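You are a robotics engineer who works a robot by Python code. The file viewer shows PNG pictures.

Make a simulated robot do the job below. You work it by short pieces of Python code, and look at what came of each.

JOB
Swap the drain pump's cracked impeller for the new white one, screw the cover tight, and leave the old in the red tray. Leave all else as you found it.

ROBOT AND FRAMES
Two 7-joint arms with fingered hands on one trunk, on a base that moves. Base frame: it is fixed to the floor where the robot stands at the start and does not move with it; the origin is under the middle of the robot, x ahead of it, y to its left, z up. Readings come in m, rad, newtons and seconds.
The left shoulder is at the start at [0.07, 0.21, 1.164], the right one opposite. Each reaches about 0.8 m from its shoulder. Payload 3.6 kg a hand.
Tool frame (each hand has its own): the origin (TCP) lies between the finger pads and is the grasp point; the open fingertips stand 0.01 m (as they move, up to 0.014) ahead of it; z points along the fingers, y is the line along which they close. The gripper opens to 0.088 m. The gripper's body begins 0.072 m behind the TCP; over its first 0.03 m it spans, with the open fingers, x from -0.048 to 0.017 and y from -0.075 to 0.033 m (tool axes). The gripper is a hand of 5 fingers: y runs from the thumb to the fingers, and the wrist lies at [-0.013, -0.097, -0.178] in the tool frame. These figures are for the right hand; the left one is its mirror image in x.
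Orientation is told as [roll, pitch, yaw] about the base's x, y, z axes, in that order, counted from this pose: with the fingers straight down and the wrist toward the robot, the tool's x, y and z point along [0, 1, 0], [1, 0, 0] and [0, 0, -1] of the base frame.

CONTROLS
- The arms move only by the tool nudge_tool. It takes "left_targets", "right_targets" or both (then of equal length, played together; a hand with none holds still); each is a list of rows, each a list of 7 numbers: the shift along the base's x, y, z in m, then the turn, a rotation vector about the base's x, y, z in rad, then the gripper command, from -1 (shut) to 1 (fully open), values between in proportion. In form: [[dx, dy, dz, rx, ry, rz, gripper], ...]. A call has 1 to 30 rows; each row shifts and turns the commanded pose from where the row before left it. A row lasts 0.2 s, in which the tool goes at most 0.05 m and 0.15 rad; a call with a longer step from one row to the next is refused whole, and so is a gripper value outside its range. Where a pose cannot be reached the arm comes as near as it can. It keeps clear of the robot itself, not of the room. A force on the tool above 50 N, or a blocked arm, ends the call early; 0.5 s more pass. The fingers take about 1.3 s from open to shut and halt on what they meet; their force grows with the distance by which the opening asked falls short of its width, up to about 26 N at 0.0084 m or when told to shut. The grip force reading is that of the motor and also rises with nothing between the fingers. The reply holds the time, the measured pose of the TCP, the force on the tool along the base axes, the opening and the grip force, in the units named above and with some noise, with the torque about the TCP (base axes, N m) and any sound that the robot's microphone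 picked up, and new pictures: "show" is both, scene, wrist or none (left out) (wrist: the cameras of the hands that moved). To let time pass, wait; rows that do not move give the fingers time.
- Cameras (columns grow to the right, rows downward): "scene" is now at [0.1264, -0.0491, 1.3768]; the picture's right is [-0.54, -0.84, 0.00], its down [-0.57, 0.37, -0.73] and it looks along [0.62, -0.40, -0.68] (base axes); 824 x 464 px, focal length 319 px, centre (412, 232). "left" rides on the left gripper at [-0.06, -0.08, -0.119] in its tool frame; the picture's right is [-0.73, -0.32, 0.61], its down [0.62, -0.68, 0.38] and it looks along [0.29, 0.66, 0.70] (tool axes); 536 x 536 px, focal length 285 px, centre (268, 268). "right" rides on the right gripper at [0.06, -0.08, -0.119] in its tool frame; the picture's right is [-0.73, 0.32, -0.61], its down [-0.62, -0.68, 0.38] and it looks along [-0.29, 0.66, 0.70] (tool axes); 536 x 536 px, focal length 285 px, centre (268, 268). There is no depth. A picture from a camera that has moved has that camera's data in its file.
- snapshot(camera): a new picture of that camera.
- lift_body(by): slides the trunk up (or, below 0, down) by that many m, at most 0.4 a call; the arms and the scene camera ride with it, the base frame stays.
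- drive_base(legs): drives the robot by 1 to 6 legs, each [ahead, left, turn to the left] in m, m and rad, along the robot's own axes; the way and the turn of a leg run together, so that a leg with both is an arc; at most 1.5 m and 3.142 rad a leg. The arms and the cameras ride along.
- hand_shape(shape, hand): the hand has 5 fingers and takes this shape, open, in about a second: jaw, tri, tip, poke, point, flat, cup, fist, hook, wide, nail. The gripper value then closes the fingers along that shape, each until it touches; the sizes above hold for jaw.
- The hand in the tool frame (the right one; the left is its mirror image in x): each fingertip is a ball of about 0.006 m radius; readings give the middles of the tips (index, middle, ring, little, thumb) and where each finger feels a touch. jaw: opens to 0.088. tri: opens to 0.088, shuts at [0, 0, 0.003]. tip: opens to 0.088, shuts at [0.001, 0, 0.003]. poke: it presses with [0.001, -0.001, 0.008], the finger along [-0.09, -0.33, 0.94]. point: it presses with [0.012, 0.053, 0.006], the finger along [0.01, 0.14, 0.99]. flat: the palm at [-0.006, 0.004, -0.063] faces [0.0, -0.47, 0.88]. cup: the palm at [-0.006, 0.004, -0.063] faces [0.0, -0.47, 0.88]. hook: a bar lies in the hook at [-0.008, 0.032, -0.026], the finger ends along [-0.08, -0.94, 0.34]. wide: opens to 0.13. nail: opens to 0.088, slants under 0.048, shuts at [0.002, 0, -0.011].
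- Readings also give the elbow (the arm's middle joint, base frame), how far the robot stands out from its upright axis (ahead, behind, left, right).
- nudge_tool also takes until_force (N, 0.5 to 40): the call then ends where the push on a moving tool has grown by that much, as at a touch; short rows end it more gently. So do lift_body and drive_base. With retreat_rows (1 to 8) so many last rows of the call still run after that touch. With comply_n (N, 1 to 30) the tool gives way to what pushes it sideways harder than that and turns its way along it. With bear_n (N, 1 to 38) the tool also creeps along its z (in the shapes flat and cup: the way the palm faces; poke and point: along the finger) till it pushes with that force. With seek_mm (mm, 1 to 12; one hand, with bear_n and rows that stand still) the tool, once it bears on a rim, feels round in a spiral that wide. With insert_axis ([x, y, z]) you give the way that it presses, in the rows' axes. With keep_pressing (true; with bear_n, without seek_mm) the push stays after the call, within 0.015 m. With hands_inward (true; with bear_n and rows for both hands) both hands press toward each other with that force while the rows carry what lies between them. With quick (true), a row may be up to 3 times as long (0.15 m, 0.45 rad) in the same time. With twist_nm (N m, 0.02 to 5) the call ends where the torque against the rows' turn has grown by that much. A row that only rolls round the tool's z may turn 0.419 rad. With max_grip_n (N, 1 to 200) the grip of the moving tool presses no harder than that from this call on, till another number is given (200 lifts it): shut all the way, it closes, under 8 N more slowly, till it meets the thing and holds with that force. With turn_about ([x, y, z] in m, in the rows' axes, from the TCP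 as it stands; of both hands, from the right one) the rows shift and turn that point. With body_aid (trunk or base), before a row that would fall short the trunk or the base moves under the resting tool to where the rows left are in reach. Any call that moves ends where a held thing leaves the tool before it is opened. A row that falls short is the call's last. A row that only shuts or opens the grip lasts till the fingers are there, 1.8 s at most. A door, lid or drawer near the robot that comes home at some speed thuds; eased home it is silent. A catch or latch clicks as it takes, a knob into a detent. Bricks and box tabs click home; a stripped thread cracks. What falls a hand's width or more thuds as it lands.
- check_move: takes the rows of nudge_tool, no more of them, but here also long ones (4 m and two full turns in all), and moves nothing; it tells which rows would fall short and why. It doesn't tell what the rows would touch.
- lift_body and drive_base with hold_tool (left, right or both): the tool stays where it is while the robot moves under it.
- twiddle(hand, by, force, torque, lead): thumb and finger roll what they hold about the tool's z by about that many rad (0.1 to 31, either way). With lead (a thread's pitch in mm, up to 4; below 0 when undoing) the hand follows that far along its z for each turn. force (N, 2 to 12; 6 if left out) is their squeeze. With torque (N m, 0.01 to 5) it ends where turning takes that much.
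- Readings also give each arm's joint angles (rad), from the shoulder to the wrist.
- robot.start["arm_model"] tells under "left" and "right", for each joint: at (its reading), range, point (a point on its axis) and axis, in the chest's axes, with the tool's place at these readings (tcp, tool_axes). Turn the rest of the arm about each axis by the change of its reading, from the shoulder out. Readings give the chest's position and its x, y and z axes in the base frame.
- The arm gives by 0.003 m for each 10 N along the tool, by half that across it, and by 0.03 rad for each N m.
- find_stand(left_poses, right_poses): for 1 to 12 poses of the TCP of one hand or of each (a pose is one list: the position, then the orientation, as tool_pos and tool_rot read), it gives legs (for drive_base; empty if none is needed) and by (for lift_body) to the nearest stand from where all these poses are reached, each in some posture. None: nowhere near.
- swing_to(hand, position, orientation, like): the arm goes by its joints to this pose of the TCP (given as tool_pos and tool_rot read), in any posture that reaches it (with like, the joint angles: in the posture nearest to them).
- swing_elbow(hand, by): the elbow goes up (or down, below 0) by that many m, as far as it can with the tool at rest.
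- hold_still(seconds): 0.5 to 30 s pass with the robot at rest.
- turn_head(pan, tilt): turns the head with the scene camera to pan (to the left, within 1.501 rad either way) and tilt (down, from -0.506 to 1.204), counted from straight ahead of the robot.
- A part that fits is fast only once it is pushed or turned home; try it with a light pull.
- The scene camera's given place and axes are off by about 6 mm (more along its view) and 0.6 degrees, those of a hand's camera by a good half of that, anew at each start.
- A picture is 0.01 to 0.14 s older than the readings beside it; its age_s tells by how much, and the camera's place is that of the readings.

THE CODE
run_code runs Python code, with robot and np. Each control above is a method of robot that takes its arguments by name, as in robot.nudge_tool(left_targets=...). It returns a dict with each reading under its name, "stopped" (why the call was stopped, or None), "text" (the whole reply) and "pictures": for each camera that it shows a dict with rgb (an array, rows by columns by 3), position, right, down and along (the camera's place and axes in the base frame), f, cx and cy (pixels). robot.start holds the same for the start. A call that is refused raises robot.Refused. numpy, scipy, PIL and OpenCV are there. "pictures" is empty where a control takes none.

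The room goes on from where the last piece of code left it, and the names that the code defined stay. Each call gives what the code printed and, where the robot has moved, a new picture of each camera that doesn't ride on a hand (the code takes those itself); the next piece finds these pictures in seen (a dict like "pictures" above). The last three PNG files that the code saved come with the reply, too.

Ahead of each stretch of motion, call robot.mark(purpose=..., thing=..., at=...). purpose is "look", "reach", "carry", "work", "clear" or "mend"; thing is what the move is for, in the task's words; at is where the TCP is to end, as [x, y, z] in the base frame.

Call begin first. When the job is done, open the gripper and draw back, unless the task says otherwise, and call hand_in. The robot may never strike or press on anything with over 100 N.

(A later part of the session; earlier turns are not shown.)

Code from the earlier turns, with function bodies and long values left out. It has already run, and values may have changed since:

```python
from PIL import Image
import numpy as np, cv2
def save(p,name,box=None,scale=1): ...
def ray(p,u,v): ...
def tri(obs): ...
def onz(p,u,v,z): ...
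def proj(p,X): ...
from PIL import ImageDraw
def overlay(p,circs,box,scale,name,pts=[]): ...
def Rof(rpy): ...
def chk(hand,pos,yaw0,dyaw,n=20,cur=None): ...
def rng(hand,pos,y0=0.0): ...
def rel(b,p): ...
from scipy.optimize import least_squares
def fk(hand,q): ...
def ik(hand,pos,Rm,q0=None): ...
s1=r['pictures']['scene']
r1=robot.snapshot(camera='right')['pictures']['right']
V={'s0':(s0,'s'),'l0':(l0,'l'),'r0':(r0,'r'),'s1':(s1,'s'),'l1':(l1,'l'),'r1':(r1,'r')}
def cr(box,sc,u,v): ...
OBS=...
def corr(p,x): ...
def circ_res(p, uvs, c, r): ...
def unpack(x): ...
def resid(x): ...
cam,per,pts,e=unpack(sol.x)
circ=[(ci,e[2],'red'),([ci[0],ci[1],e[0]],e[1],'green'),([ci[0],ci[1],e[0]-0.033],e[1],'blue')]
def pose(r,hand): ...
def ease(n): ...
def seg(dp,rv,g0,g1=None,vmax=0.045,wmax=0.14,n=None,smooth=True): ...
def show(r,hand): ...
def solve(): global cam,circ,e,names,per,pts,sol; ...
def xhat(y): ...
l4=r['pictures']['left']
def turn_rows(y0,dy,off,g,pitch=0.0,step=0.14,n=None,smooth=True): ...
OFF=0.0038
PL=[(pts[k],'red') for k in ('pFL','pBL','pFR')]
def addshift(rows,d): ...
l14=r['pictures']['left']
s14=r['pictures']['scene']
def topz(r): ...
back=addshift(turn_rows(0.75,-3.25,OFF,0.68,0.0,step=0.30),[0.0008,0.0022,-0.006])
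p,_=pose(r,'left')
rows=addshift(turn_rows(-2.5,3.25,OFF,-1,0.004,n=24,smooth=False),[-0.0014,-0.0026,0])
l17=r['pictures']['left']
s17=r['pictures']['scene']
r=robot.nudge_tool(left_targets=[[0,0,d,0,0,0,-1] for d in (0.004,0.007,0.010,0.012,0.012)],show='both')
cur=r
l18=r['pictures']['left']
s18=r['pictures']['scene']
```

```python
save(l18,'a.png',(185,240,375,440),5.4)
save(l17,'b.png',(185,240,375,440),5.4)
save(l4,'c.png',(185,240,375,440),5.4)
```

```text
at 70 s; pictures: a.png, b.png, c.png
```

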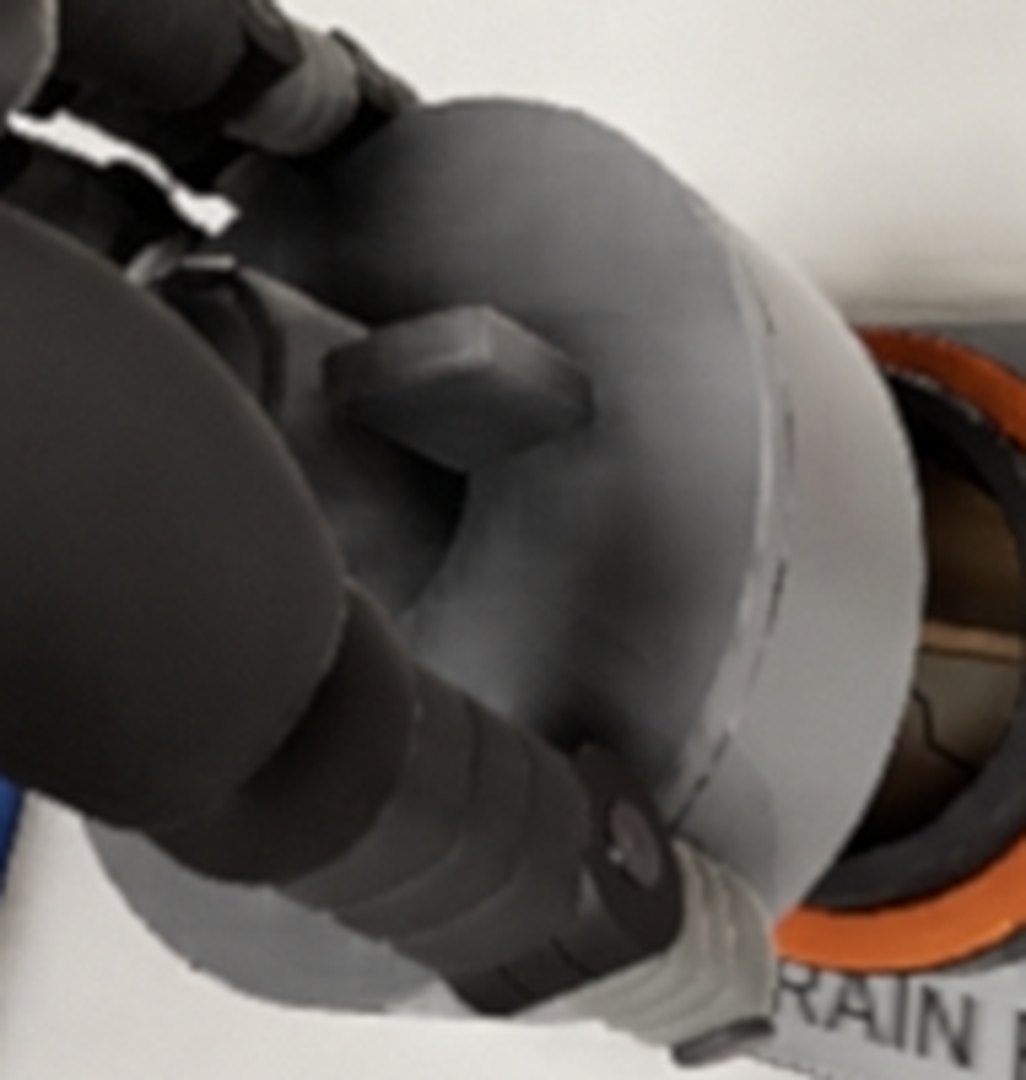

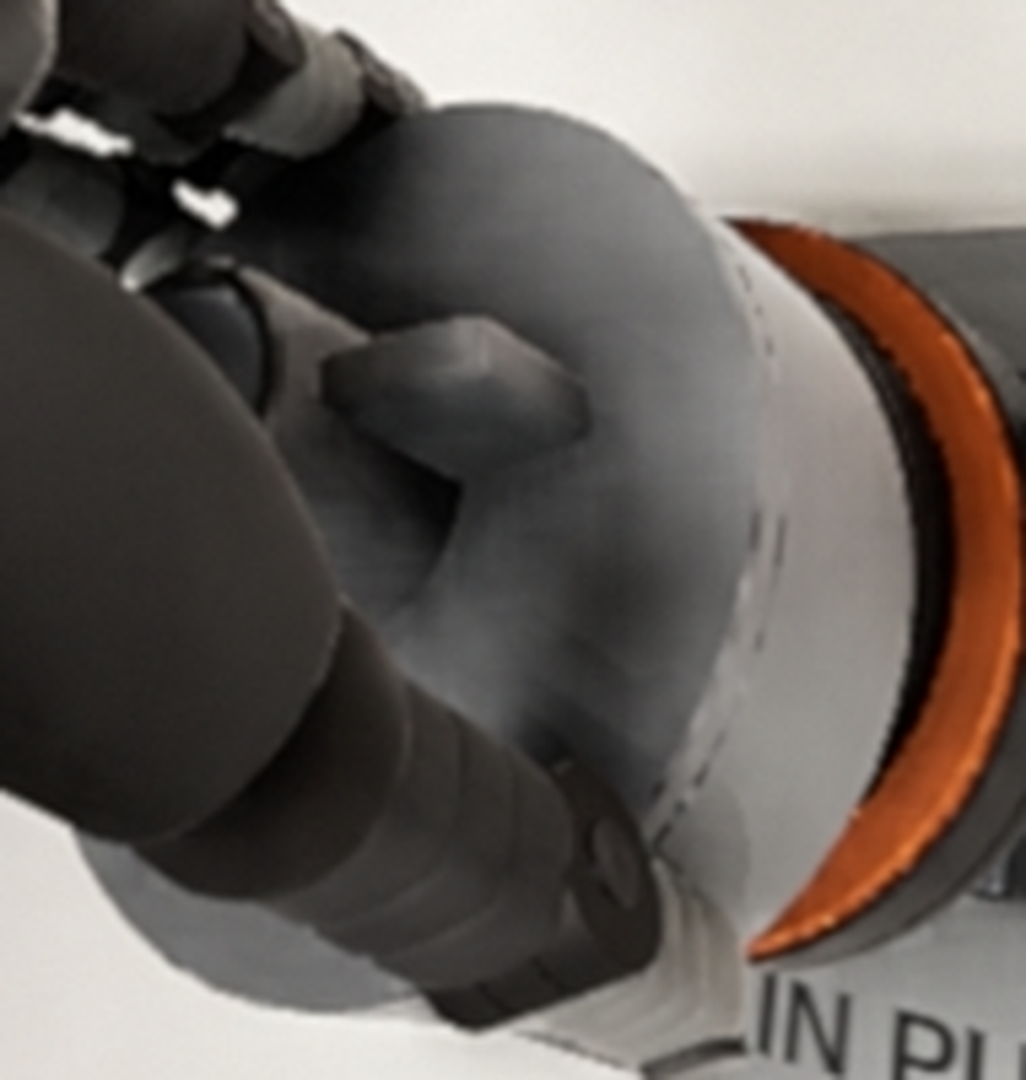

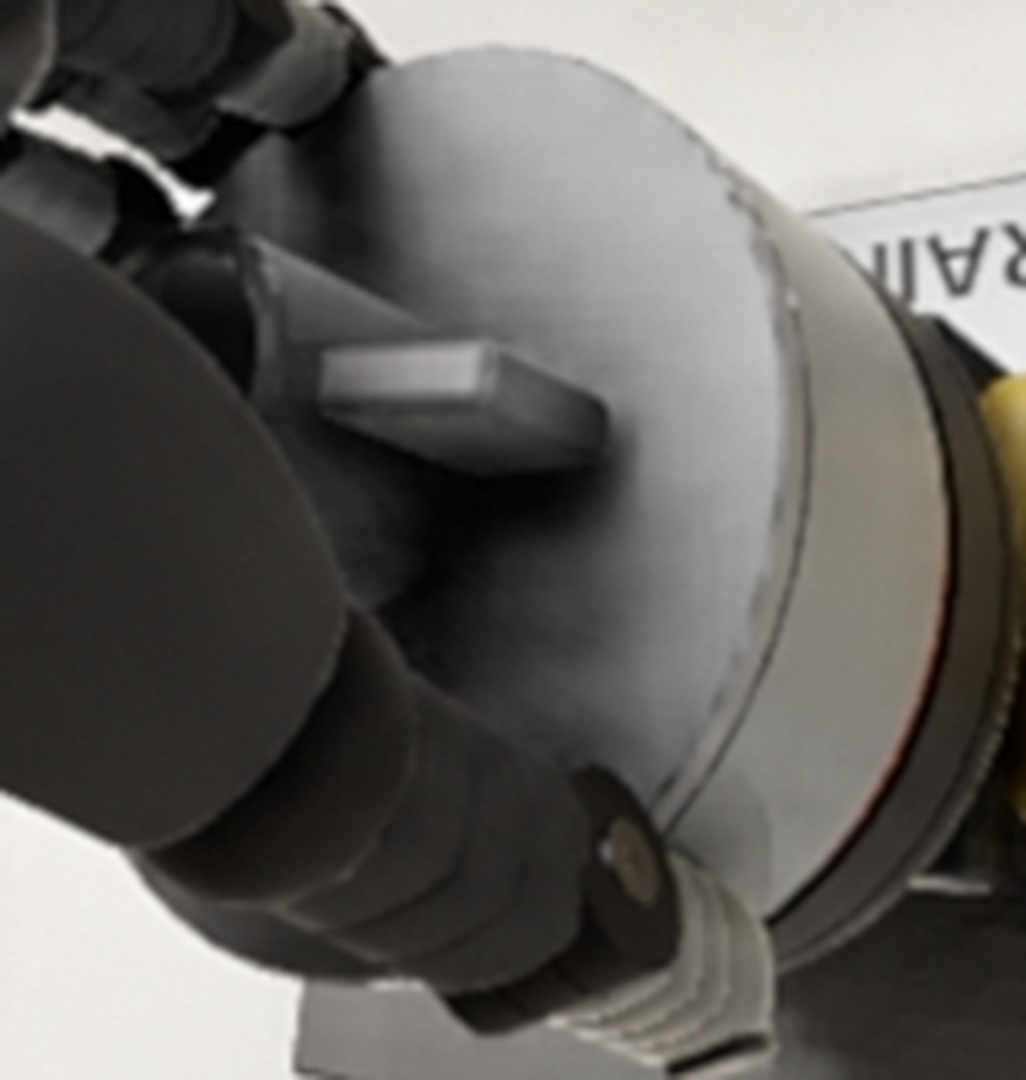

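```python
def toolcam(p,r,hand,c):
    pp,Rm=pose(r,hand);q=corr(p,c)
    return dict(q,position=Rm.T@(q['position']-pp),right=Rm.T@q['right'],down=Rm.T@q['down'],along=Rm.T@q['along'])
TCL=toolcam(l18,cur,'left',cam['l'])
print(TCL['position'])
def circ3(c,n,r,N=721):
    n=np.array(n)/np.linalg.norm(n);a=np.cross(n,[0,1,0.]);a/=np.linalg.norm(a);b=np.cross(n,a)
    t=np.linspace(0,2*np.pi,N);return np.array(c)+r*(np.outer(np.cos(t),a)+np.outer(np.sin(t),b))
def cres(p,uvs,X):
    U=proj(p,X);out=[]
    for uv in uvs:
        d=np.linalg.norm(U-uv,axis=1);i=min(max(np.argmin(d),1),len(U)-2)
        tg=U[i+1]-U[i-1];n=np.array([-tg[1],tg[0]])/np.linalg.norm(tg);out.append((uv-U[i])@n)
    return np.array(out)
Bx=(185,240)
def fitcover(top,bot,box=Bx,sc=5.4,fixH=None):
    top=np.array([cr(box,sc,*q) for q in top]);bot=np.array([cr(box,sc,*q) for q in bot])
    def f(x):
        n=np.array([x[3],x[4],1.]);n/=np.linalg.norm(n)
        return np.r_[cres(TCL,top,circ3(x[:3],n,0.0431)),cres(TCL,bot,circ3(x[:3]+n*x[5],n,0.0431)),(x[5]-(fixH or 0.031))/(0.0001 if fixH else 0.003)]
    s_=least_squares(f,[0.004,0,-0.01,0,0,0.031],x_scale=[.001,.001,.001,.02,.02,.001])
    return s_.x,np.sqrt(np.mean(s_.fun**2)),np.sqrt(np.diag(np.linalg.inv(s_.jac.T@s_.jac)))*0.4
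x4=fitcover([(400,62),(490,44),(580,62),(660,112),(135,860),(215,945),(320,978),(215,200),(797,320),(811,430),(795,590),(745,720),(685,815)],
            [(870,275),(915,360),(945,470),(945,590),(910,730),(850,835),(785,910)])
print(x4)
x18=fitcover([(430,106),(500,96),(580,113),(650,160),(85,825),(120,900),(200,972),(320,1008),(220,185),(770,320),(791,430),(781,575),(725,745),(680,820)],
            [(830,305),(885,385),(917,490),(922,590),(905,705),(865,810),(810,888)],fixH=x4[0][5])
print(x18)
x17=fitcover([(430,112),(500,101),(580,120),(650,165),(75,825),(110,900),(190,975),(320,1013),(745,280),(770,350),(783,520),(760,645),(700,775),(660,840)],
            [(825,310),(880,395),(910,490),(915,590),(897,710),(858,815),(800,895)],fixH=x4[0][5])
print(x17)
```

```text
[-0.06080696 -0.07684246 -0.11836573]
(array([ 0.00483781, -0.00032586, -0.01037181,  0.01037238,  0.0343348 ,
        0.03072144]), np.float64(0.6754825541479748), array([0.00012089, 0.00013673, 0.00019611, 0.00541344, 0.00478024,
       0.0005311 ]))
(array([ 0.00889955, -0.00066622, -0.00809816,  0.04941604,  0.02520317,
        0.03074134]), np.float64(1.0604949072686196), array([9.76924120e-05, 9.90251292e-05, 1.77876258e-04, 4.10693022e-03,
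       4.31528493e-03, 3.99073817e-05]))
(array([ 0.00965975, -0.00037148, -0.00743491,  0.06315152, -0.00626008,
        0.03072091]), np.float64(0.5022092333192235), array([9.66483245e-05, 9.64659223e-05, 1.93362974e-04, 3.89854512e-03,
       4.47154110e-03, 3.99262507e-05]))
at 70 s; pictures: none, as the robot has not moved
```

```python
def bez(P,n):
    P=np.array(P,float);from math import comb
    k=len(P)-1;t=np.linspace(0,1,400)[:,None]
    C=sum(comb(k,i)*t**i*(1-t)**(k-i)*P[i] for i in range(k+1))
    s_=np.r_[0,np.cumsum(np.linalg.norm(np.diff(C,axis=0),axis=1))];e=ease(n)*s_[-1]
    return np.stack([np.interp(e,s_,C[:,j]) for j in range(3)],1)
def prow(P,rv,g0,g1,n):
    X=bez(P,n);e=ease(n);rv=np.array(rv,float)
    return [[*map(float,X[i+1]-X[i]),*map(float,rv*(e[i+1]-e[i])),float(g0+(g1-g0)*e[i+1])] for i in range(n)]
pl,_=pose(cur,'left');pr,_=pose(cur,'right')
YR=0.85
n=19
Lrows=prow([pl,[0.62,-0.15,1.03],[0.57,0.15,1.02],[0.56,0.23,0.915]],[0,0,0],-1,-1,n)
Rrows=[[0,0,0,0,0,0,1.0]]*4+prow([pr,[0.63,-0.5,1.07],[0.654,-0.37,1.06],[0.654,-0.348,1.01]],[0,0,YR-cur['right_tool_rot'][2]],1,0.0,n-4)
print(max(np.linalg.norm(x[:3]) for x in Lrows))
print(robot.check_move(left_targets=Lrows,right_targets=Rrows)['text'])
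```

```text
0.040584882436930515
left hand would fall short: row 12, 13, 14, 15, 16, 17, 18, 19 (row 12: joint 3, 6 at its end (1 is at the shoulder); short by 0.028 m and 0.0 rad; another posture of the arm reaches the last pose; with body_aid the robot looks for a place from which the rows are in reach)
left fingertips at the last pose, as now bent (base frame): [[0.598, 0.258, 0.911], [0.588, 0.269, 0.911], [0.576, 0.277, 0.914], [0.568, 0.286, 0.928], [0.527, 0.198, 0.913]]
right fingertips at the last pose, as now bent (base frame): [[0.682, -0.307, 1.01], [0.693, -0.315, 1.009], [0.704, -0.324, 1.012], [0.712, -0.335, 1.028], [0.62, -0.384, 1.011]]
at 70 s; pictures: scene
```

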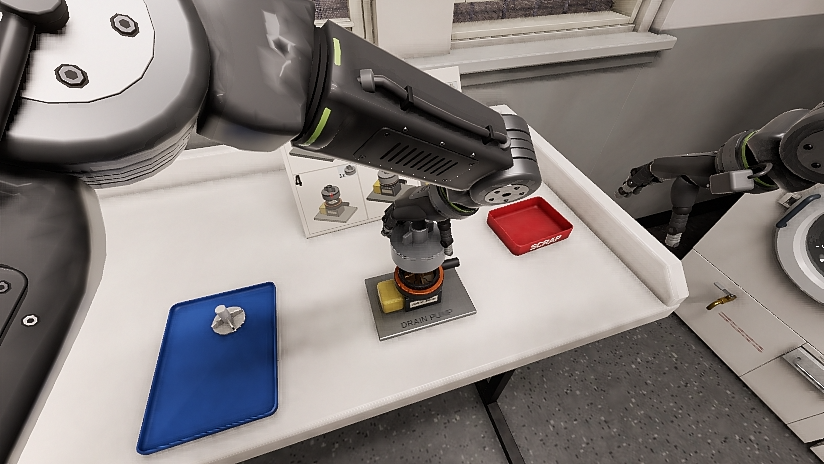

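```python
for dy,end in [(-0.75,[0.6,0.23,0.915]),(-1.2,[0.6,0.23,0.915]),(-0.4,[0.62,0.23,0.915])]:
    Lrows=prow([pl,[0.65,-0.15,1.03],[0.62,0.15,1.02],end],[0,0,dy],-1,-1,n)
    print(dy,robot.check_move(left_targets=Lrows,right_targets=Rrows)['text'][:420])
```

```text
-0.75 every row is in reach
left fingertips at the last pose, as now bent (base frame): [[0.647, 0.226, 0.911], [0.647, 0.241, 0.91], [0.644, 0.255, 0.913], [0.644, 0.267, 0.927], [0.554, 0.229, 0.913]]
right fingertips at the last pose, as now bent (base frame): [[0.682, -0.307, 1.01], [0.693, -0.315, 1.009], [0.704, -0.324, 1.012], [0.712, -0.335, 1.028], [0.62, -0.384, 1.011]]
-1.2 every row is in reach
left fingertips at the last pose, as now bent (base frame): [[0.64, 0.206, 0.911], [0.647, 0.22, 0.91], [0.65, 0.233, 0.913], [0.655, 0.244, 0.927], [0.558, 0.25, 0.913]]
right fingertips at the last pose, as now bent (base frame): [[0.682, -0.307, 1.01], [0.693, -0.315, 1.009], [0.704, -0.324, 1.012], [0.712, -0.335, 1.028], [0.62, -0.384, 1.011]]
-0.4 every row is in reach
left fingertips at the last pose, as now bent (base frame): [[0.666, 0.242, 0.911], [0.661, 0.256, 0.91], [0.653, 0.268, 0.913], [0.649, 0.279, 0.927], [0.577, 0.213, 0.912]]
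right fingertips at the last pose, as now bent (base frame): [[0.682, -0.307, 1.01], [0.693, -0.315, 1.009], [0.704, -0.324, 1.012], [0.712, -0.335, 1.028], [0.62, -0.384, 1.011]]
at 70 s; pictures: scene
```

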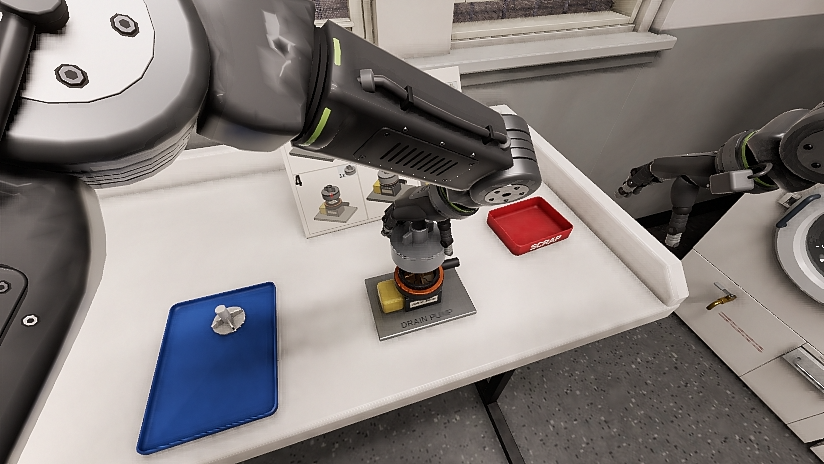

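```python
robot.mark(purpose='reach',thing='cracked impeller',at=[0.654,-0.348,1.01])
r=robot.hand_shape(shape='tri',hand='right')
robot.mark(purpose='carry',thing='pump cover',at=[0.6,0.23,0.905])
n=21
Lrows=prow([pl,[0.65,-0.15,1.03],[0.62,0.15,1.02],[0.6,0.23,0.905]],[0,0,-1.2],-1,-1,n)
Rrows=[[0,0,0,0,0,0,1.0]]*5+prow([pr,[0.63,-0.5,1.07],[0.654,-0.37,1.06],[0.654,-0.348,1.005]],[0,0,YR-cur['right_tool_rot'][2]],1,0.0,n-5)
r=robot.nudge_tool(left_targets=Lrows,right_targets=Rrows,show='both'); print(r['text'])
cur=r; l19=r['pictures']['left']; r19=r['pictures']['right']; s19=r['pictures']['scene']
save(l19,'l.png',None,1.8)
overlay(corr(r19,cam['r']),[],(0,0,536,536),2,'a.png',PL)
overlay(corr(s19,cam['s']),[],(355,200,485,350),7,'b.png',PL)
```

```text
time: 76.0
left_tool_pos: [0.6004, 0.2309, 0.9032]
left_tool_rot: [0.001, 0.002, -0.445]
left_force: [-0.3, -0.6, -0.4]
left_torque: [-0.02, -0.01, -0.01]
left_width: 0.0823
left_gripper_force: 25.9
left_shape: wide
left_fingertips: [[-0.0052, 0.0462, 0.0029], [0.0097, 0.046, 0.0035], [0.024, 0.0447, 0.0011], [0.0361, 0.0427, -0.012], [0.0016, -0.046, 0.0025]]
left_touch: [[-0.0046, 0.0404, -0.0052], [0.0094, 0.0421, 0.0032], [0.0225, 0.0413, 0.0005], -, [0.0004, -0.0405, -0.007]]
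left_joint angles: [2.007, 1.782, -2.171, 1.789, 1.768, -0.843, -0.553]
left_elbow: [0.2316, 0.2642, 1.132]
right_tool_pos: [0.6554, -0.3456, 1.0062]
right_tool_rot: [0.002, 0.006, 0.848]
right_force: [0.4, 0.2, -0.5]
right_torque: [-0.02, 0.01, -0.06]
right_width: 0.0436
right_gripper_force: 0.1
right_shape: tri
right_fingertips: [[0.0064, 0.0271, 0.0036], [-0.0087, 0.0279, 0.0035], [-0.0209, -0.0066, -0.0471], [-0.0315, -0.0069, -0.0523], [0.0, -0.0297, 0.0015]]
right_joint angles: [-0.798, 2.431, 0.717, 2.14, 1.613, -0.454, 0.492]
right_elbow: [0.4517, -0.645, 1.3185]
left joints allow a turn about the tool's z of: [1.222, -1.396]
right joints allow a turn about the tool's z of: [0.0, 0.0]
trunk travel left (down, up): [-0.698, 0.242]
robot x, y, heading: [0.193, -0.2499, 0.006]
stands out: [0.515, 0.267, 0.593, 0.47]
chest position: [0.1947, -0.2498, 1.1625]
chest axes: [[1.0, 0.0048, -0.0019], [-0.0048, 1.0, -0.001], [0.0019, 0.001, 1.0]]
head pan, tilt: [-0.201, 0.801]
at 76 s; pictures: scene, l.png, a.png, b.png
```

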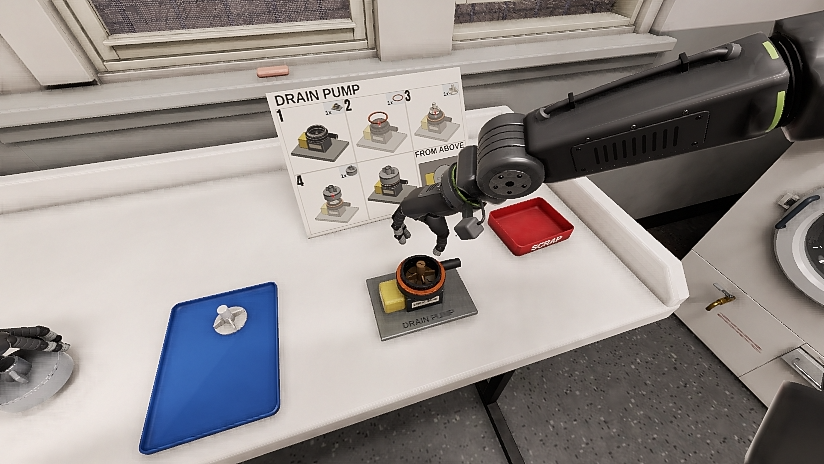

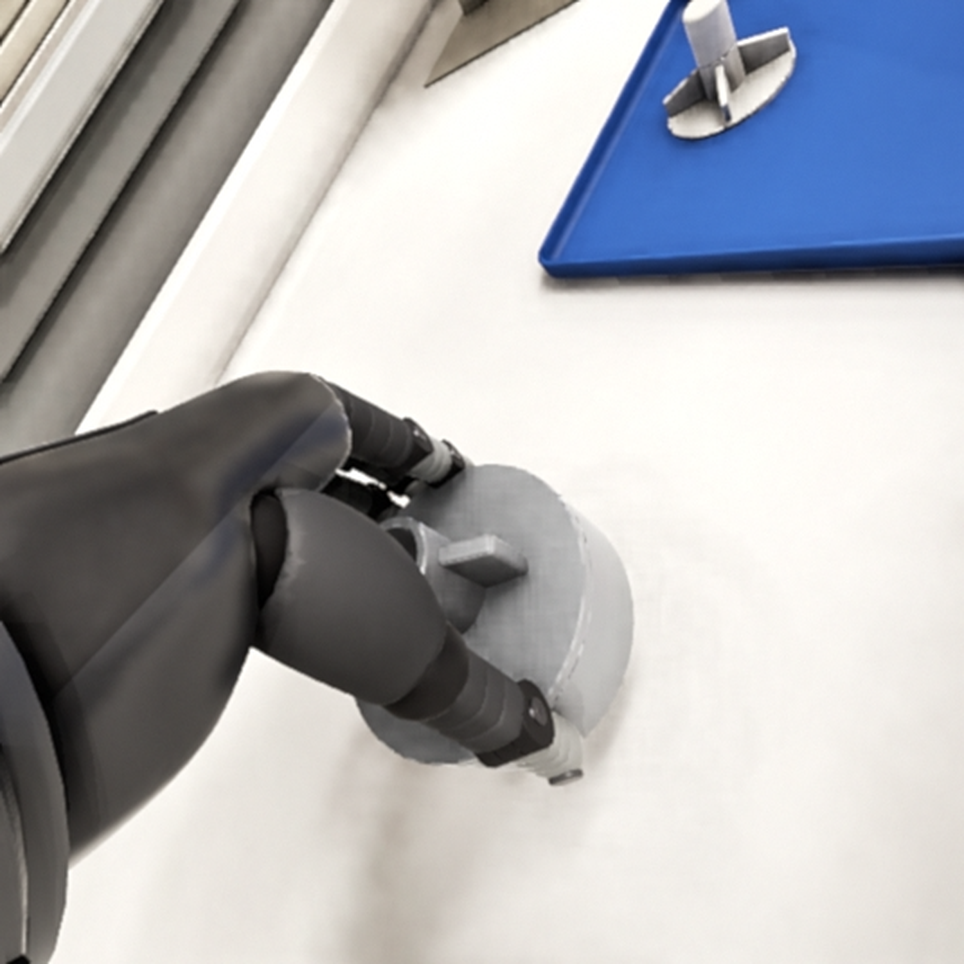

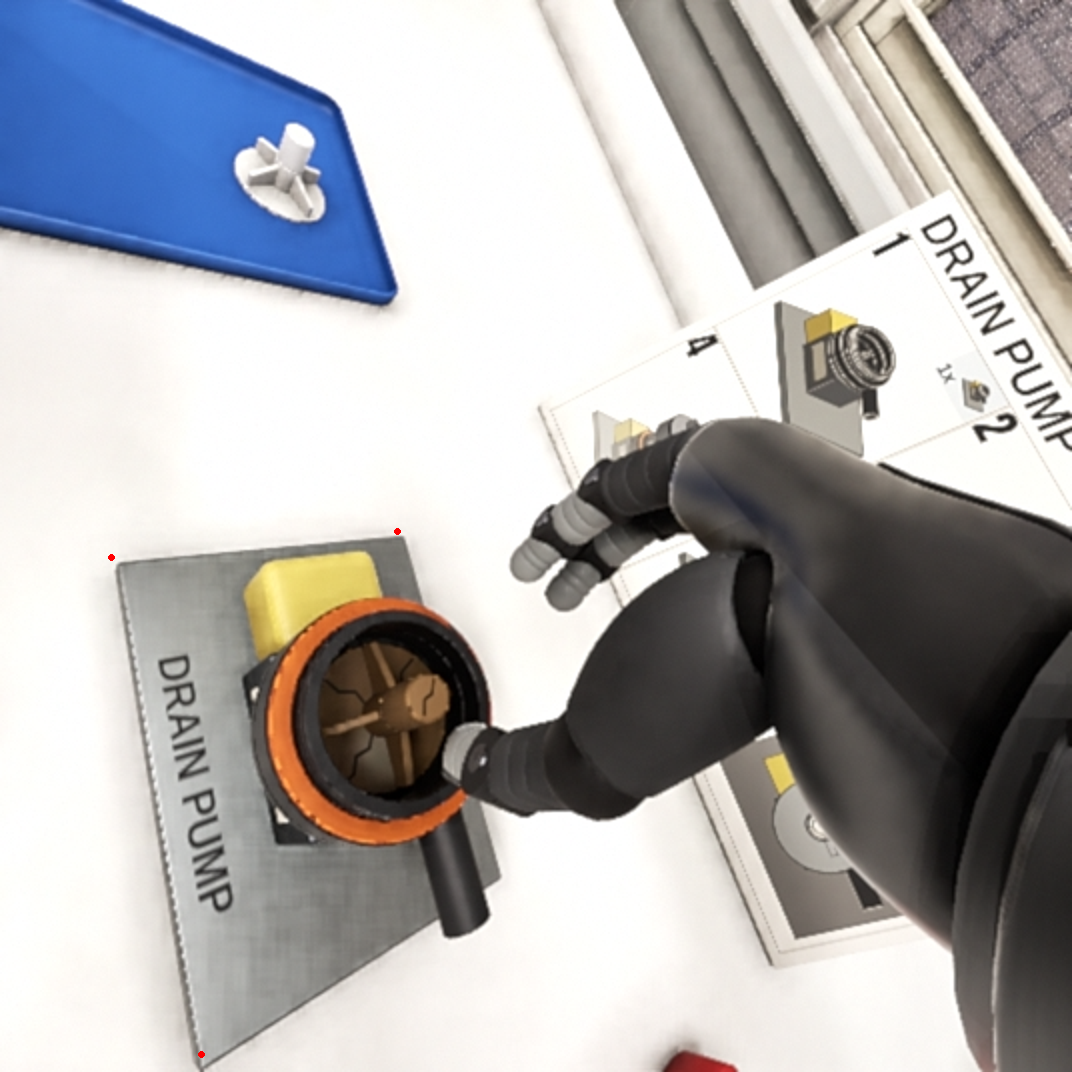

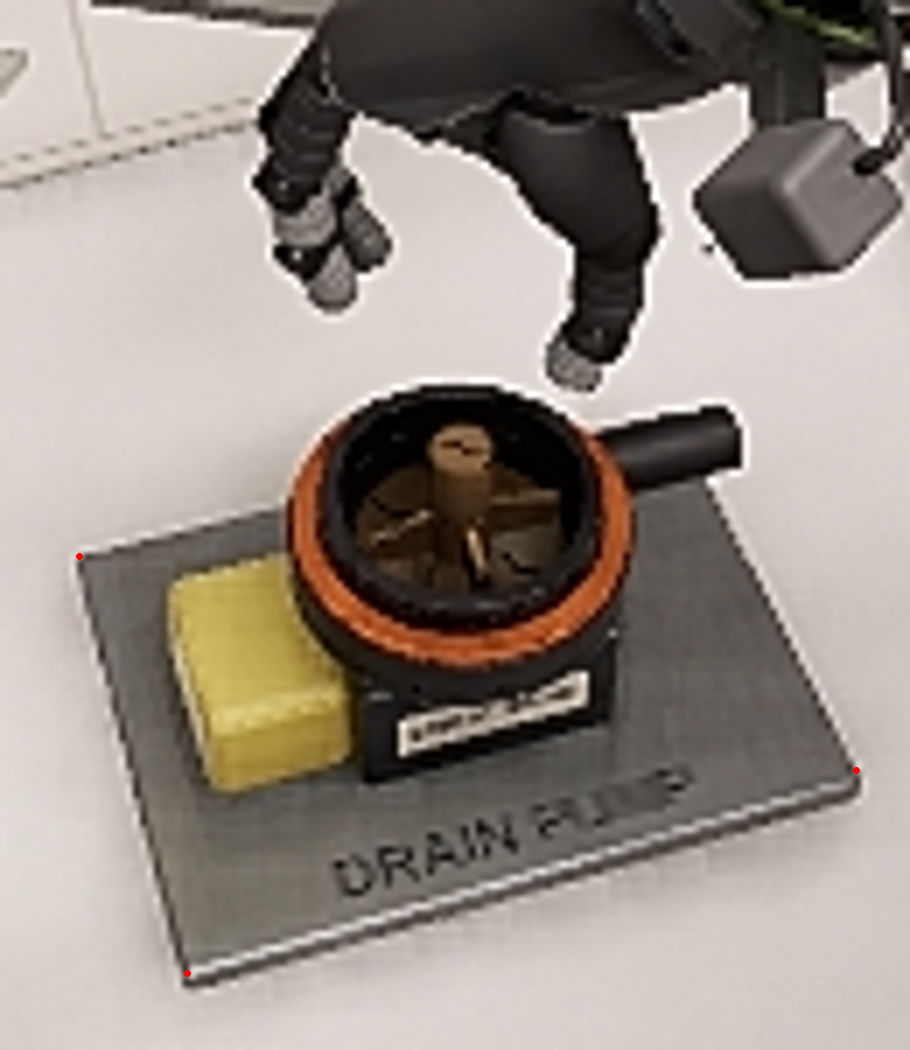

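```python
r19=robot.snapshot(camera='right')['pictures']['right']
save(r19,'a.png',(115,285,260,435),7)
save(r19,'b.png',(40,255,270,536),3.8)
im=Image.new('RGB',(1100,600),'white')
im.paste(Image.fromarray(np.array(r19['rgb'])).crop((110,55,170,115)).resize((540,540),Image.LANCZOS),(0,0))
im.paste(Image.fromarray(np.array(l19['rgb'])).crop((360,0,450,90)).resize((540,540),Image.LANCZOS),(550,0))
im.save('c.png')
```

```text
at 76 s; pictures: a.png, b.png, c.png
```

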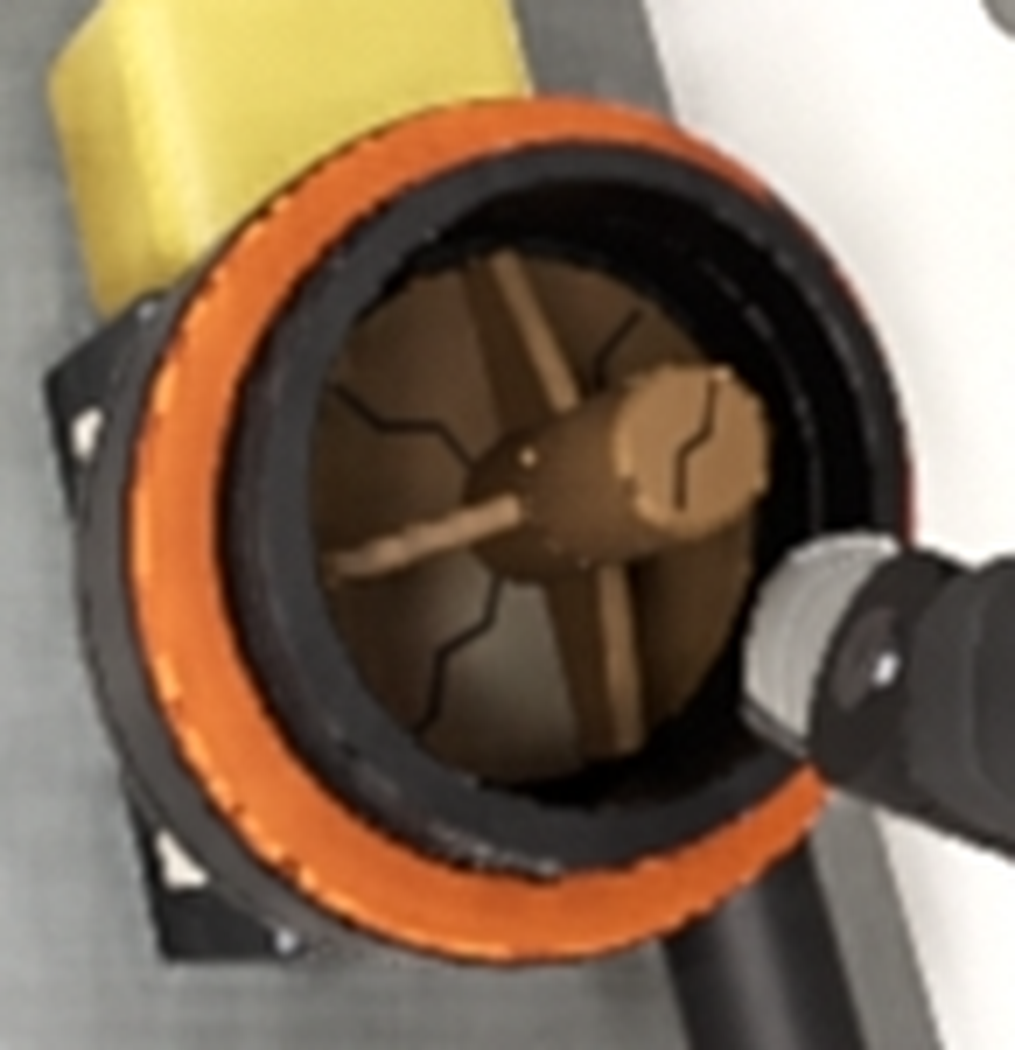

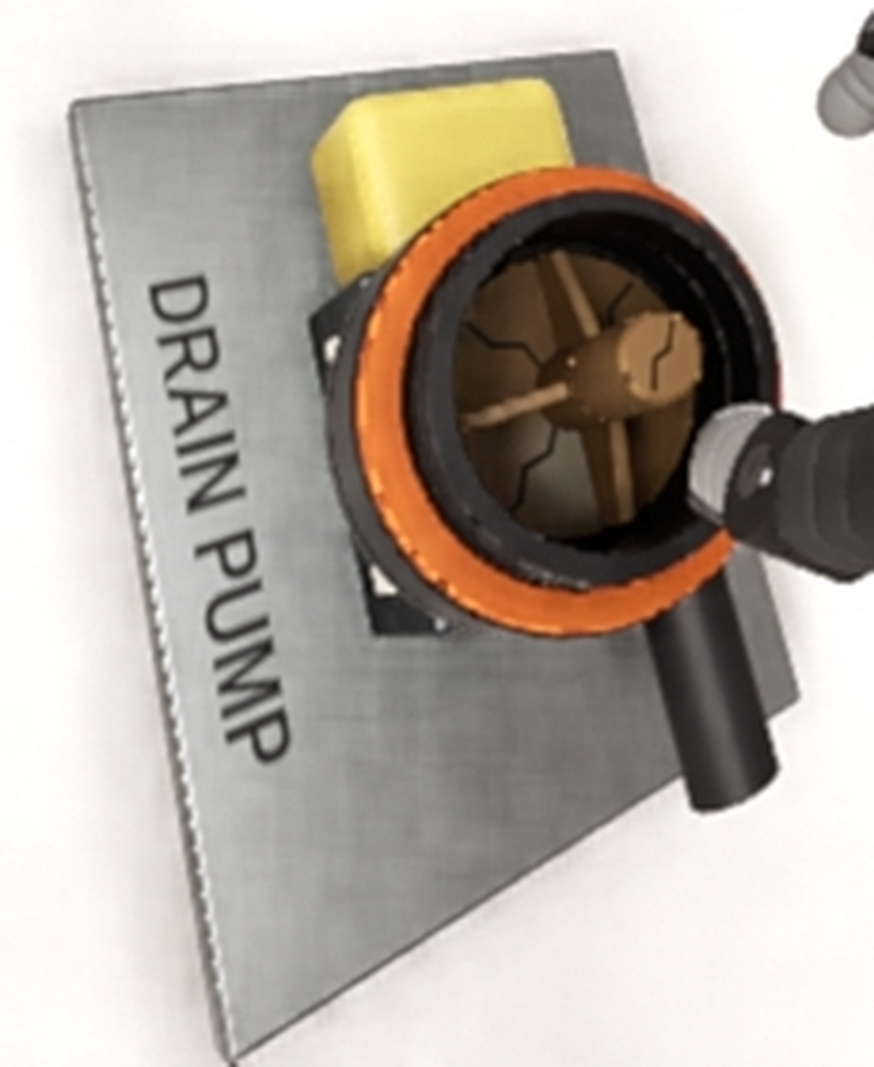

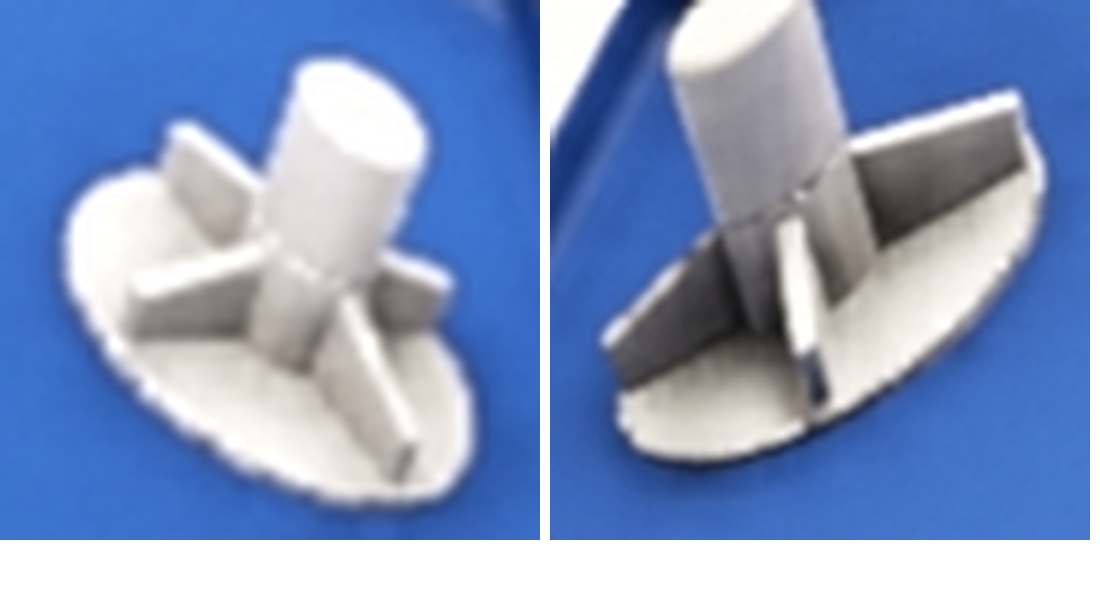

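```python
V['r19']=(r19,'r');V['s19']=(s19,'s')
B1=(40,255);B2=(355,200);B3=(115,285)
OBS['pFL'].update(r19=cr(B1,3.8,75,102),s19=cr(B2,7,188,975))
OBS['pBL'].update(r19=cr(B1,3.8,613,50),s19=cr(B2,7,79,557))
OBS['pFR'].update(r19=cr(B1,3.8,233,1058),s19=cr(B2,7,857,773))
OBS['old']={'r19':cr(B3,7,694,447),'s19':cr(B2,7,460,447)}
OBS['hub']['r19']=cr((110,55),9,360,113)
OBS['cBL']['r19']=(538/2,403/2);OBS['cBR']['r19']=(775/2,968/2)
solve()
R19=corr(r19,cam['r']+per['r19']);S19=corr(s19,cam['s']+per['s19'])
o=pts['old']
def fitc(p,uvs,c):
    f=lambda x:circ_res(p,np.array(uvs),[c[0],c[1],x[0]],x[1])
    s_=least_squares(f,[0.93,0.03],x_scale=0.001);return s_.x.round(4),s_.fun.round(1)
print('neck in',fitc(R19,[cr(B3,7,*q) for q in [(308,480),(330,350),(440,225),(590,178),(750,240),(850,390),(868,480),(340,640),(440,770),(600,838),(720,800)]],o))
print('neck out',fitc(R19,[cr(B3,7,*q) for q in [(590,140),(750,185),(860,320),(905,470),(700,845),(265,480),(420,190)]],o))
print('seal',fitc(R19,[cr(B3,7,*q) for q in [(132,540),(180,310),(330,150),(540,96),(200,750),(370,920),(540,960),(740,885)]],o))
print('disc',fitc(R19,[cr(B3,7,*q) for q in [(520,252),(620,278),(690,340),(752,540),(720,650),(660,740),(540,782)]],o))
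print('hubbase',fitc(R19,[cr(B3,7,*q) for q in [(465,490),(500,440),(480,550),(530,582)]],o))
print('hubtop',fitc(R19,[cr(B3,7,*q) for q in [(615,440),(690,366),(772,440),(695,532)]],o))
for q in [(500,258),(330,570),(625,745)]:
    v=onz(R19,*cr(B3,7,*q),o[2]-0.026)-o;print('old vane',v.round(4),np.degrees(np.arctan2(v[1],v[0])))
h=pts['hub']
for q in [(180,125),(135,290),(410,440),(445,280)]:
    v=onz(R19,*cr((110,55),9,*q),h[2]-0.027)-h;print('new vane',v.round(4),np.degrees(np.arctan2(v[1],v[0])))
```

```text
0.5996183801780627
{'s': array([ 0.0007, -0.0037,  0.0002,  0.0058,  0.0013, -0.0017]), 'l': array([ 0.0012, -0.0023,  0.0025, -0.0011, -0.0033, -0.0022]), 'r': array([ 0.001 , -0.0001,  0.001 , -0.    ,  0.0013,  0.0018])}
{'pFL': array([ 0.5815, -0.2669,  0.8629]), 'pBL': array([ 0.7082, -0.2531,  0.863 ]), 'pFR': array([ 0.6019, -0.4428,  0.8631]), 'inlet': array([ 0.6544, -0.3482,  0.988 ]), 'hub': array([ 0.6706, -0.0093,  0.8958]), 'cBL': array([ 0.8508, -0.1375,  0.8564]), 'cBR': array([ 0.9208, -0.547 ,  0.8564]), 'old': array([ 0.6578, -0.3486,  0.9507])} [0.962  0.043  0.0141]
{'s0': array([-0.0001,  0.0001,  0.    , -0.0002, -0.0001,  0.0001]), 'l0': array([-0.0005, -0.0006,  0.0001,  0.0005, -0.0005, -0.0006]), 'r0': array([ 0.001 ,  0.0003, -0.0001, -0.0003,  0.0012,  0.0004]), 's1': array([ 0.0001, -0.0001, -0.0001,  0.0003, -0.    , -0.0003]), 'l1': array([ 0.0008,  0.0004,  0.0004, -0.0004,  0.0003,  0.0002]), 'r1': array([-0.    ,  0.0004,  0.0001, -0.0007, -0.    , -0.0001]), 'l2': array([-0.    , -0.0001, -0.0004, -0.0002, -0.0002,  0.0001]), 'r19': array([-0.0006, -0.0009,  0.    ,  0.0011, -0.0008, -0.    ]), 's19': array([ 0.0001, -0.    ,  0.    ,  0.0001,  0.0002,  0.0001])}
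neck in (array([0.9334, 0.0313]), array([-1.2,  0.2, -0.3,  0.1, -0.6, -1.1, -1. , -1.4, -0.4,  2.8,  2. ]))
neck out (array([0.9346, 0.0351]), array([ 0.1,  0.8, -0.7, -0.6,  0.6, -0.5,  0.1]))
seal (array([0.9251, 0.0431]), array([ 0.7,  1.7,  1.2,  0.1, -1.3, -0.9, -0.2, -0.8]))
disc (array([0.9137, 0.0276]), array([ 1. ,  0.6, -0.3, -0.6, -0.7,  0.8, -0.8]))
hubbase (array([0.9158, 0.0081]), array([ 0.6,  0.4, -0.3, -0.6]))
hubtop (array([ 1.1183, -0.0945]), array([ 10.3,  -3.1, -10.9,   3.7]))
old vane [-0.0043  0.0255 -0.026 ] 99.5033747383413
old vane [-0.026  -0.0025 -0.026 ] -174.41055858314897
old vane [ 0.0008 -0.0251 -0.026 ] -88.0908072518008
new vane [-0.0135  0.0218 -0.027 ] 121.73141968257609
new vane [-0.0222 -0.0144 -0.027 ] -146.89441974760774
new vane [ 0.0126 -0.0227 -0.027 ] -60.92383047202078
new vane [ 0.0219  0.0133 -0.027 ] 31.13116973739364
at 76 s; pictures: none, as the robot has not moved
```

```python
pp,Rm=pose(cur,'right')
def spheres(p,cs,box,sc,name,extra=[]):
    im=Image.fromarray(np.array(p['rgb']).astype(np.uint8)).crop(box);im=im.resize((int(im.width*sc),int(im.height*sc)),Image.BICUBIC);d=ImageDraw.Draw(im)
    for c,rad in cs:
        v=np.array(c)-p['position'];X=circ3(c,v,rad,40)
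        for q in (proj(p,X)-np.array(box[:2]))*sc: d.ellipse([q[0]-1,q[1]-1,q[0]+1,q[1]+1],fill='red')
    for X,col in extra:
        for q in (proj(p,X)-np.array(box[:2]))*sc: d.ellipse([q[0]-1,q[1]-1,q[0]+1,q[1]+1],fill=col)
    im.save(name)
T=[pp+Rm@np.array(cur['right_fingertips'][i]) for i in (0,1,4)]
spheres(corr(r19,cam['r']),[(t,0.006) for t in T],(190,240,330,420),6,'a.png')
spheres(corr(s19,cam['s']),[(t,0.006) for t in T],(380,215,460,290),12,'b.png')
for z in (0.951,0.953,0.955):
    print(z,onz(corr(r19,cam['r']),*cr(B3,7,694,447),z),onz(S19,*cr(B2,7,460,447),z))
```

```text
0.951 [ 0.6581 -0.3498  0.951 ] [ 0.6577 -0.3484  0.951 ]
0.953 [ 0.657 -0.35   0.953] [ 0.6562 -0.348   0.953 ]
0.955 [ 0.6559 -0.3502  0.955 ] [ 0.6546 -0.3476  0.955 ]
at 76 s; pictures: a.png, b.png
```

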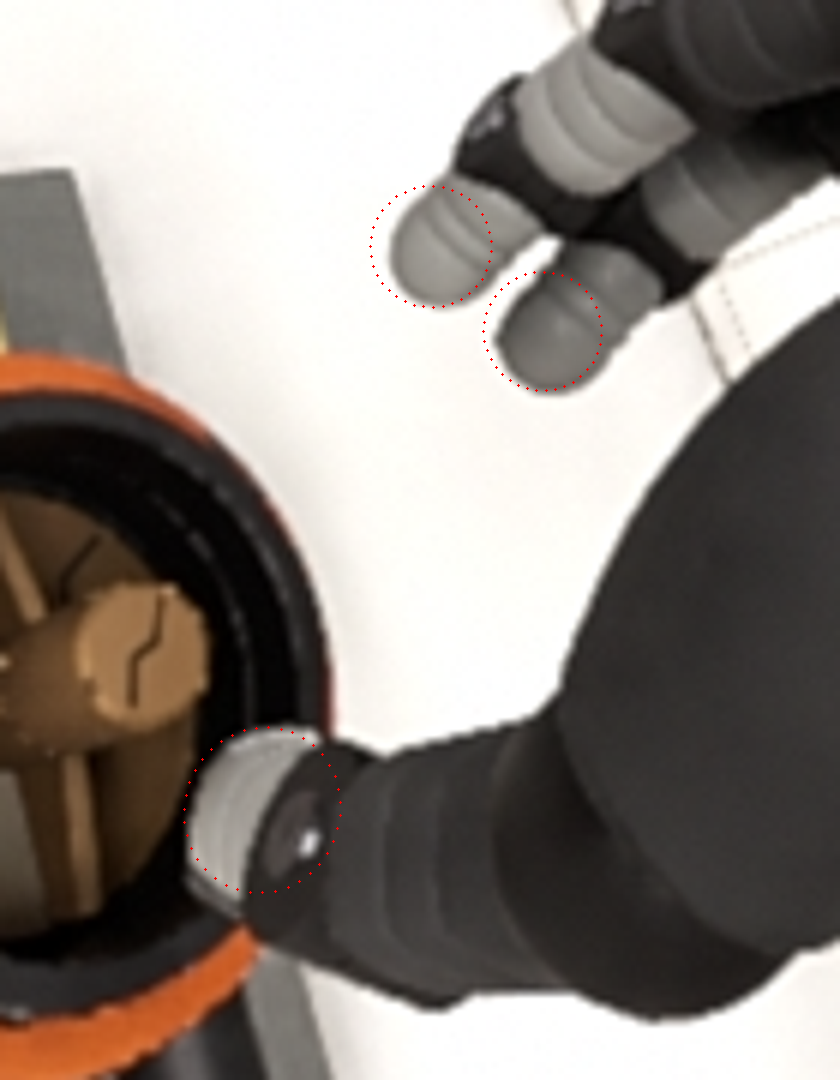

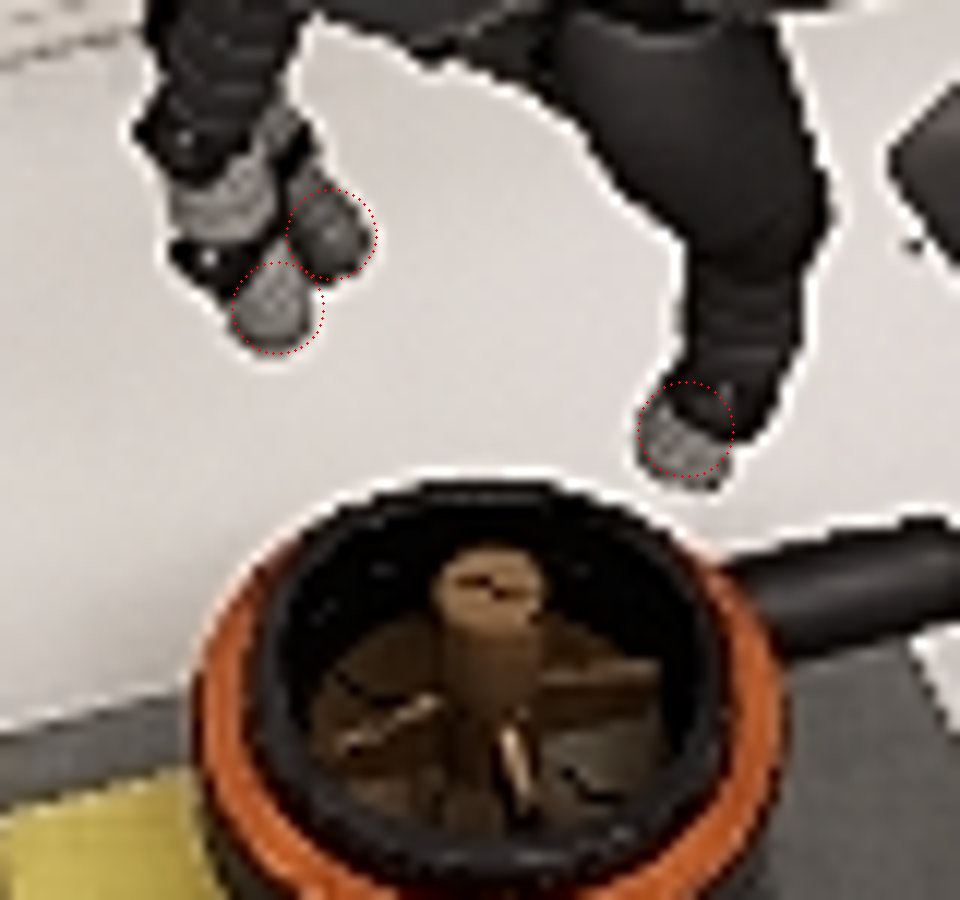

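```python
R1=corr(r1,cam['r']+per['r1']);S1=corr(s1,cam['s']+per['s1'])
C=[]
for a,b in [((307,298),(488,212)),((446,391),(540,197)),((422,488),(573,228)),((252,398),(516,246))]:
    x,res=tri([(R1,a[0]/1.7,a[1]/1.7),(S1,*b)]);C.append(x);print(x,res)
REDC=np.mean(C,0);print(REDC)
pr,_=pose(cur,'right')
G=np.array([0.655,-0.3488,0.9445])
for yr,yn in [(0.0,0.85),(0.3,0.85),(0.85,0.85)]:
    rows=seg(G-pr,[0,0,0],0,n=1)+seg([0,0,0.06],[0,0,0],0,n=1)+prow([G+[0,0,0.06],[0.72,-0.52,1.02],[REDC[0],REDC[1],0.98],[REDC[0],REDC[1],0.89]],[0,0,yr-YR],0,0,7)\
       +prow([[REDC[0],REDC[1],0.89],[REDC[0],REDC[1]+0.03,1.06],[0.68,-0.05,1.08],[0.67,-0.009,0.94]],[0,0,yn-yr],0,0,12)+seg([0,0,-0.055],[0,0,0],0,n=1)+prow([[0.67,-0.009,0.885],[0.67,-0.009,1.03],[0.655,-0.3,1.03],[0.655,-0.3488,0.99]],[0,0,YR-yn],0,0,7)+seg([0,0,-0.045],[0,0,0],0,n=1)
    print(yr,len(rows),robot.check_move(right_targets=rows)['text'][:500])
```

```text
[ 0.824  -0.5449  0.8864] [0.0024 0.0024]
[ 0.8508 -0.6853  0.8877] [0.0015 0.0015]
[ 0.7427 -0.7076  0.8875] [0.0005 0.0005]
[ 0.7193 -0.5682  0.8805] [0.0025 0.0025]
[ 0.7842   -0.6265    0.885525]
0.0 30 right hand would fall short: row 16, 17, 18, 19, 20, 21, 22, 23, 24, 25, 26, 27 (row 16: joint 1, 2 at its end (1 is at the shoulder); short by 0.034 m and 0.035 rad; another posture of the arm reaches the last pose; with body_aid the robot looks for a place from which the rows are in reach)
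right fingertips at the last pose, as now bent (base frame): [[0.665, -0.325, 0.942], [0.677, -0.334, 0.942], [0.665, -0.369, 0.992], [0.672, -0.376, 0.997], [0.634, -0.372, 0.943]]
0.3 30 right hand would fall short: row 16, 17, 18, 19, 20, 21, 22, 23, 24, 25, 26, 27 (row 16: joint 1, 2 at its end (1 is at the shoulder); short by 0.026 m and 0.017 rad; another posture of the arm reaches the last pose; with body_aid the robot looks for a place from which the rows are in reach)
right fingertips at the last pose, as now bent (base frame): [[0.665, -0.325, 0.942], [0.677, -0.334, 0.942], [0.665, -0.369, 0.992], [0.672, -0.376, 0.997], [0.634, -0.372, 0.943]]
0.85 30 right hand would fall short: row 9, 16, 17, 18, 19, 20, 21, 22, 23, 24, 25, 26, 27 (row 9: joint 1, 5 at its end (1 is at the shoulder); short by 0.021 m and 0.0 rad; another posture of the arm reaches the last pose; with body_aid the robot looks for a place from which the rows are in reach)
right fingertips at the last pose, as now bent (base frame): [[0.665, -0.325, 0.942], [0.677, -0.334, 0.942], [0.665, -0.369, 0.992], [0.672, -0.376, 0.997], [0.634, -0.372, 0.943]]
at 76 s; pictures: scene
```

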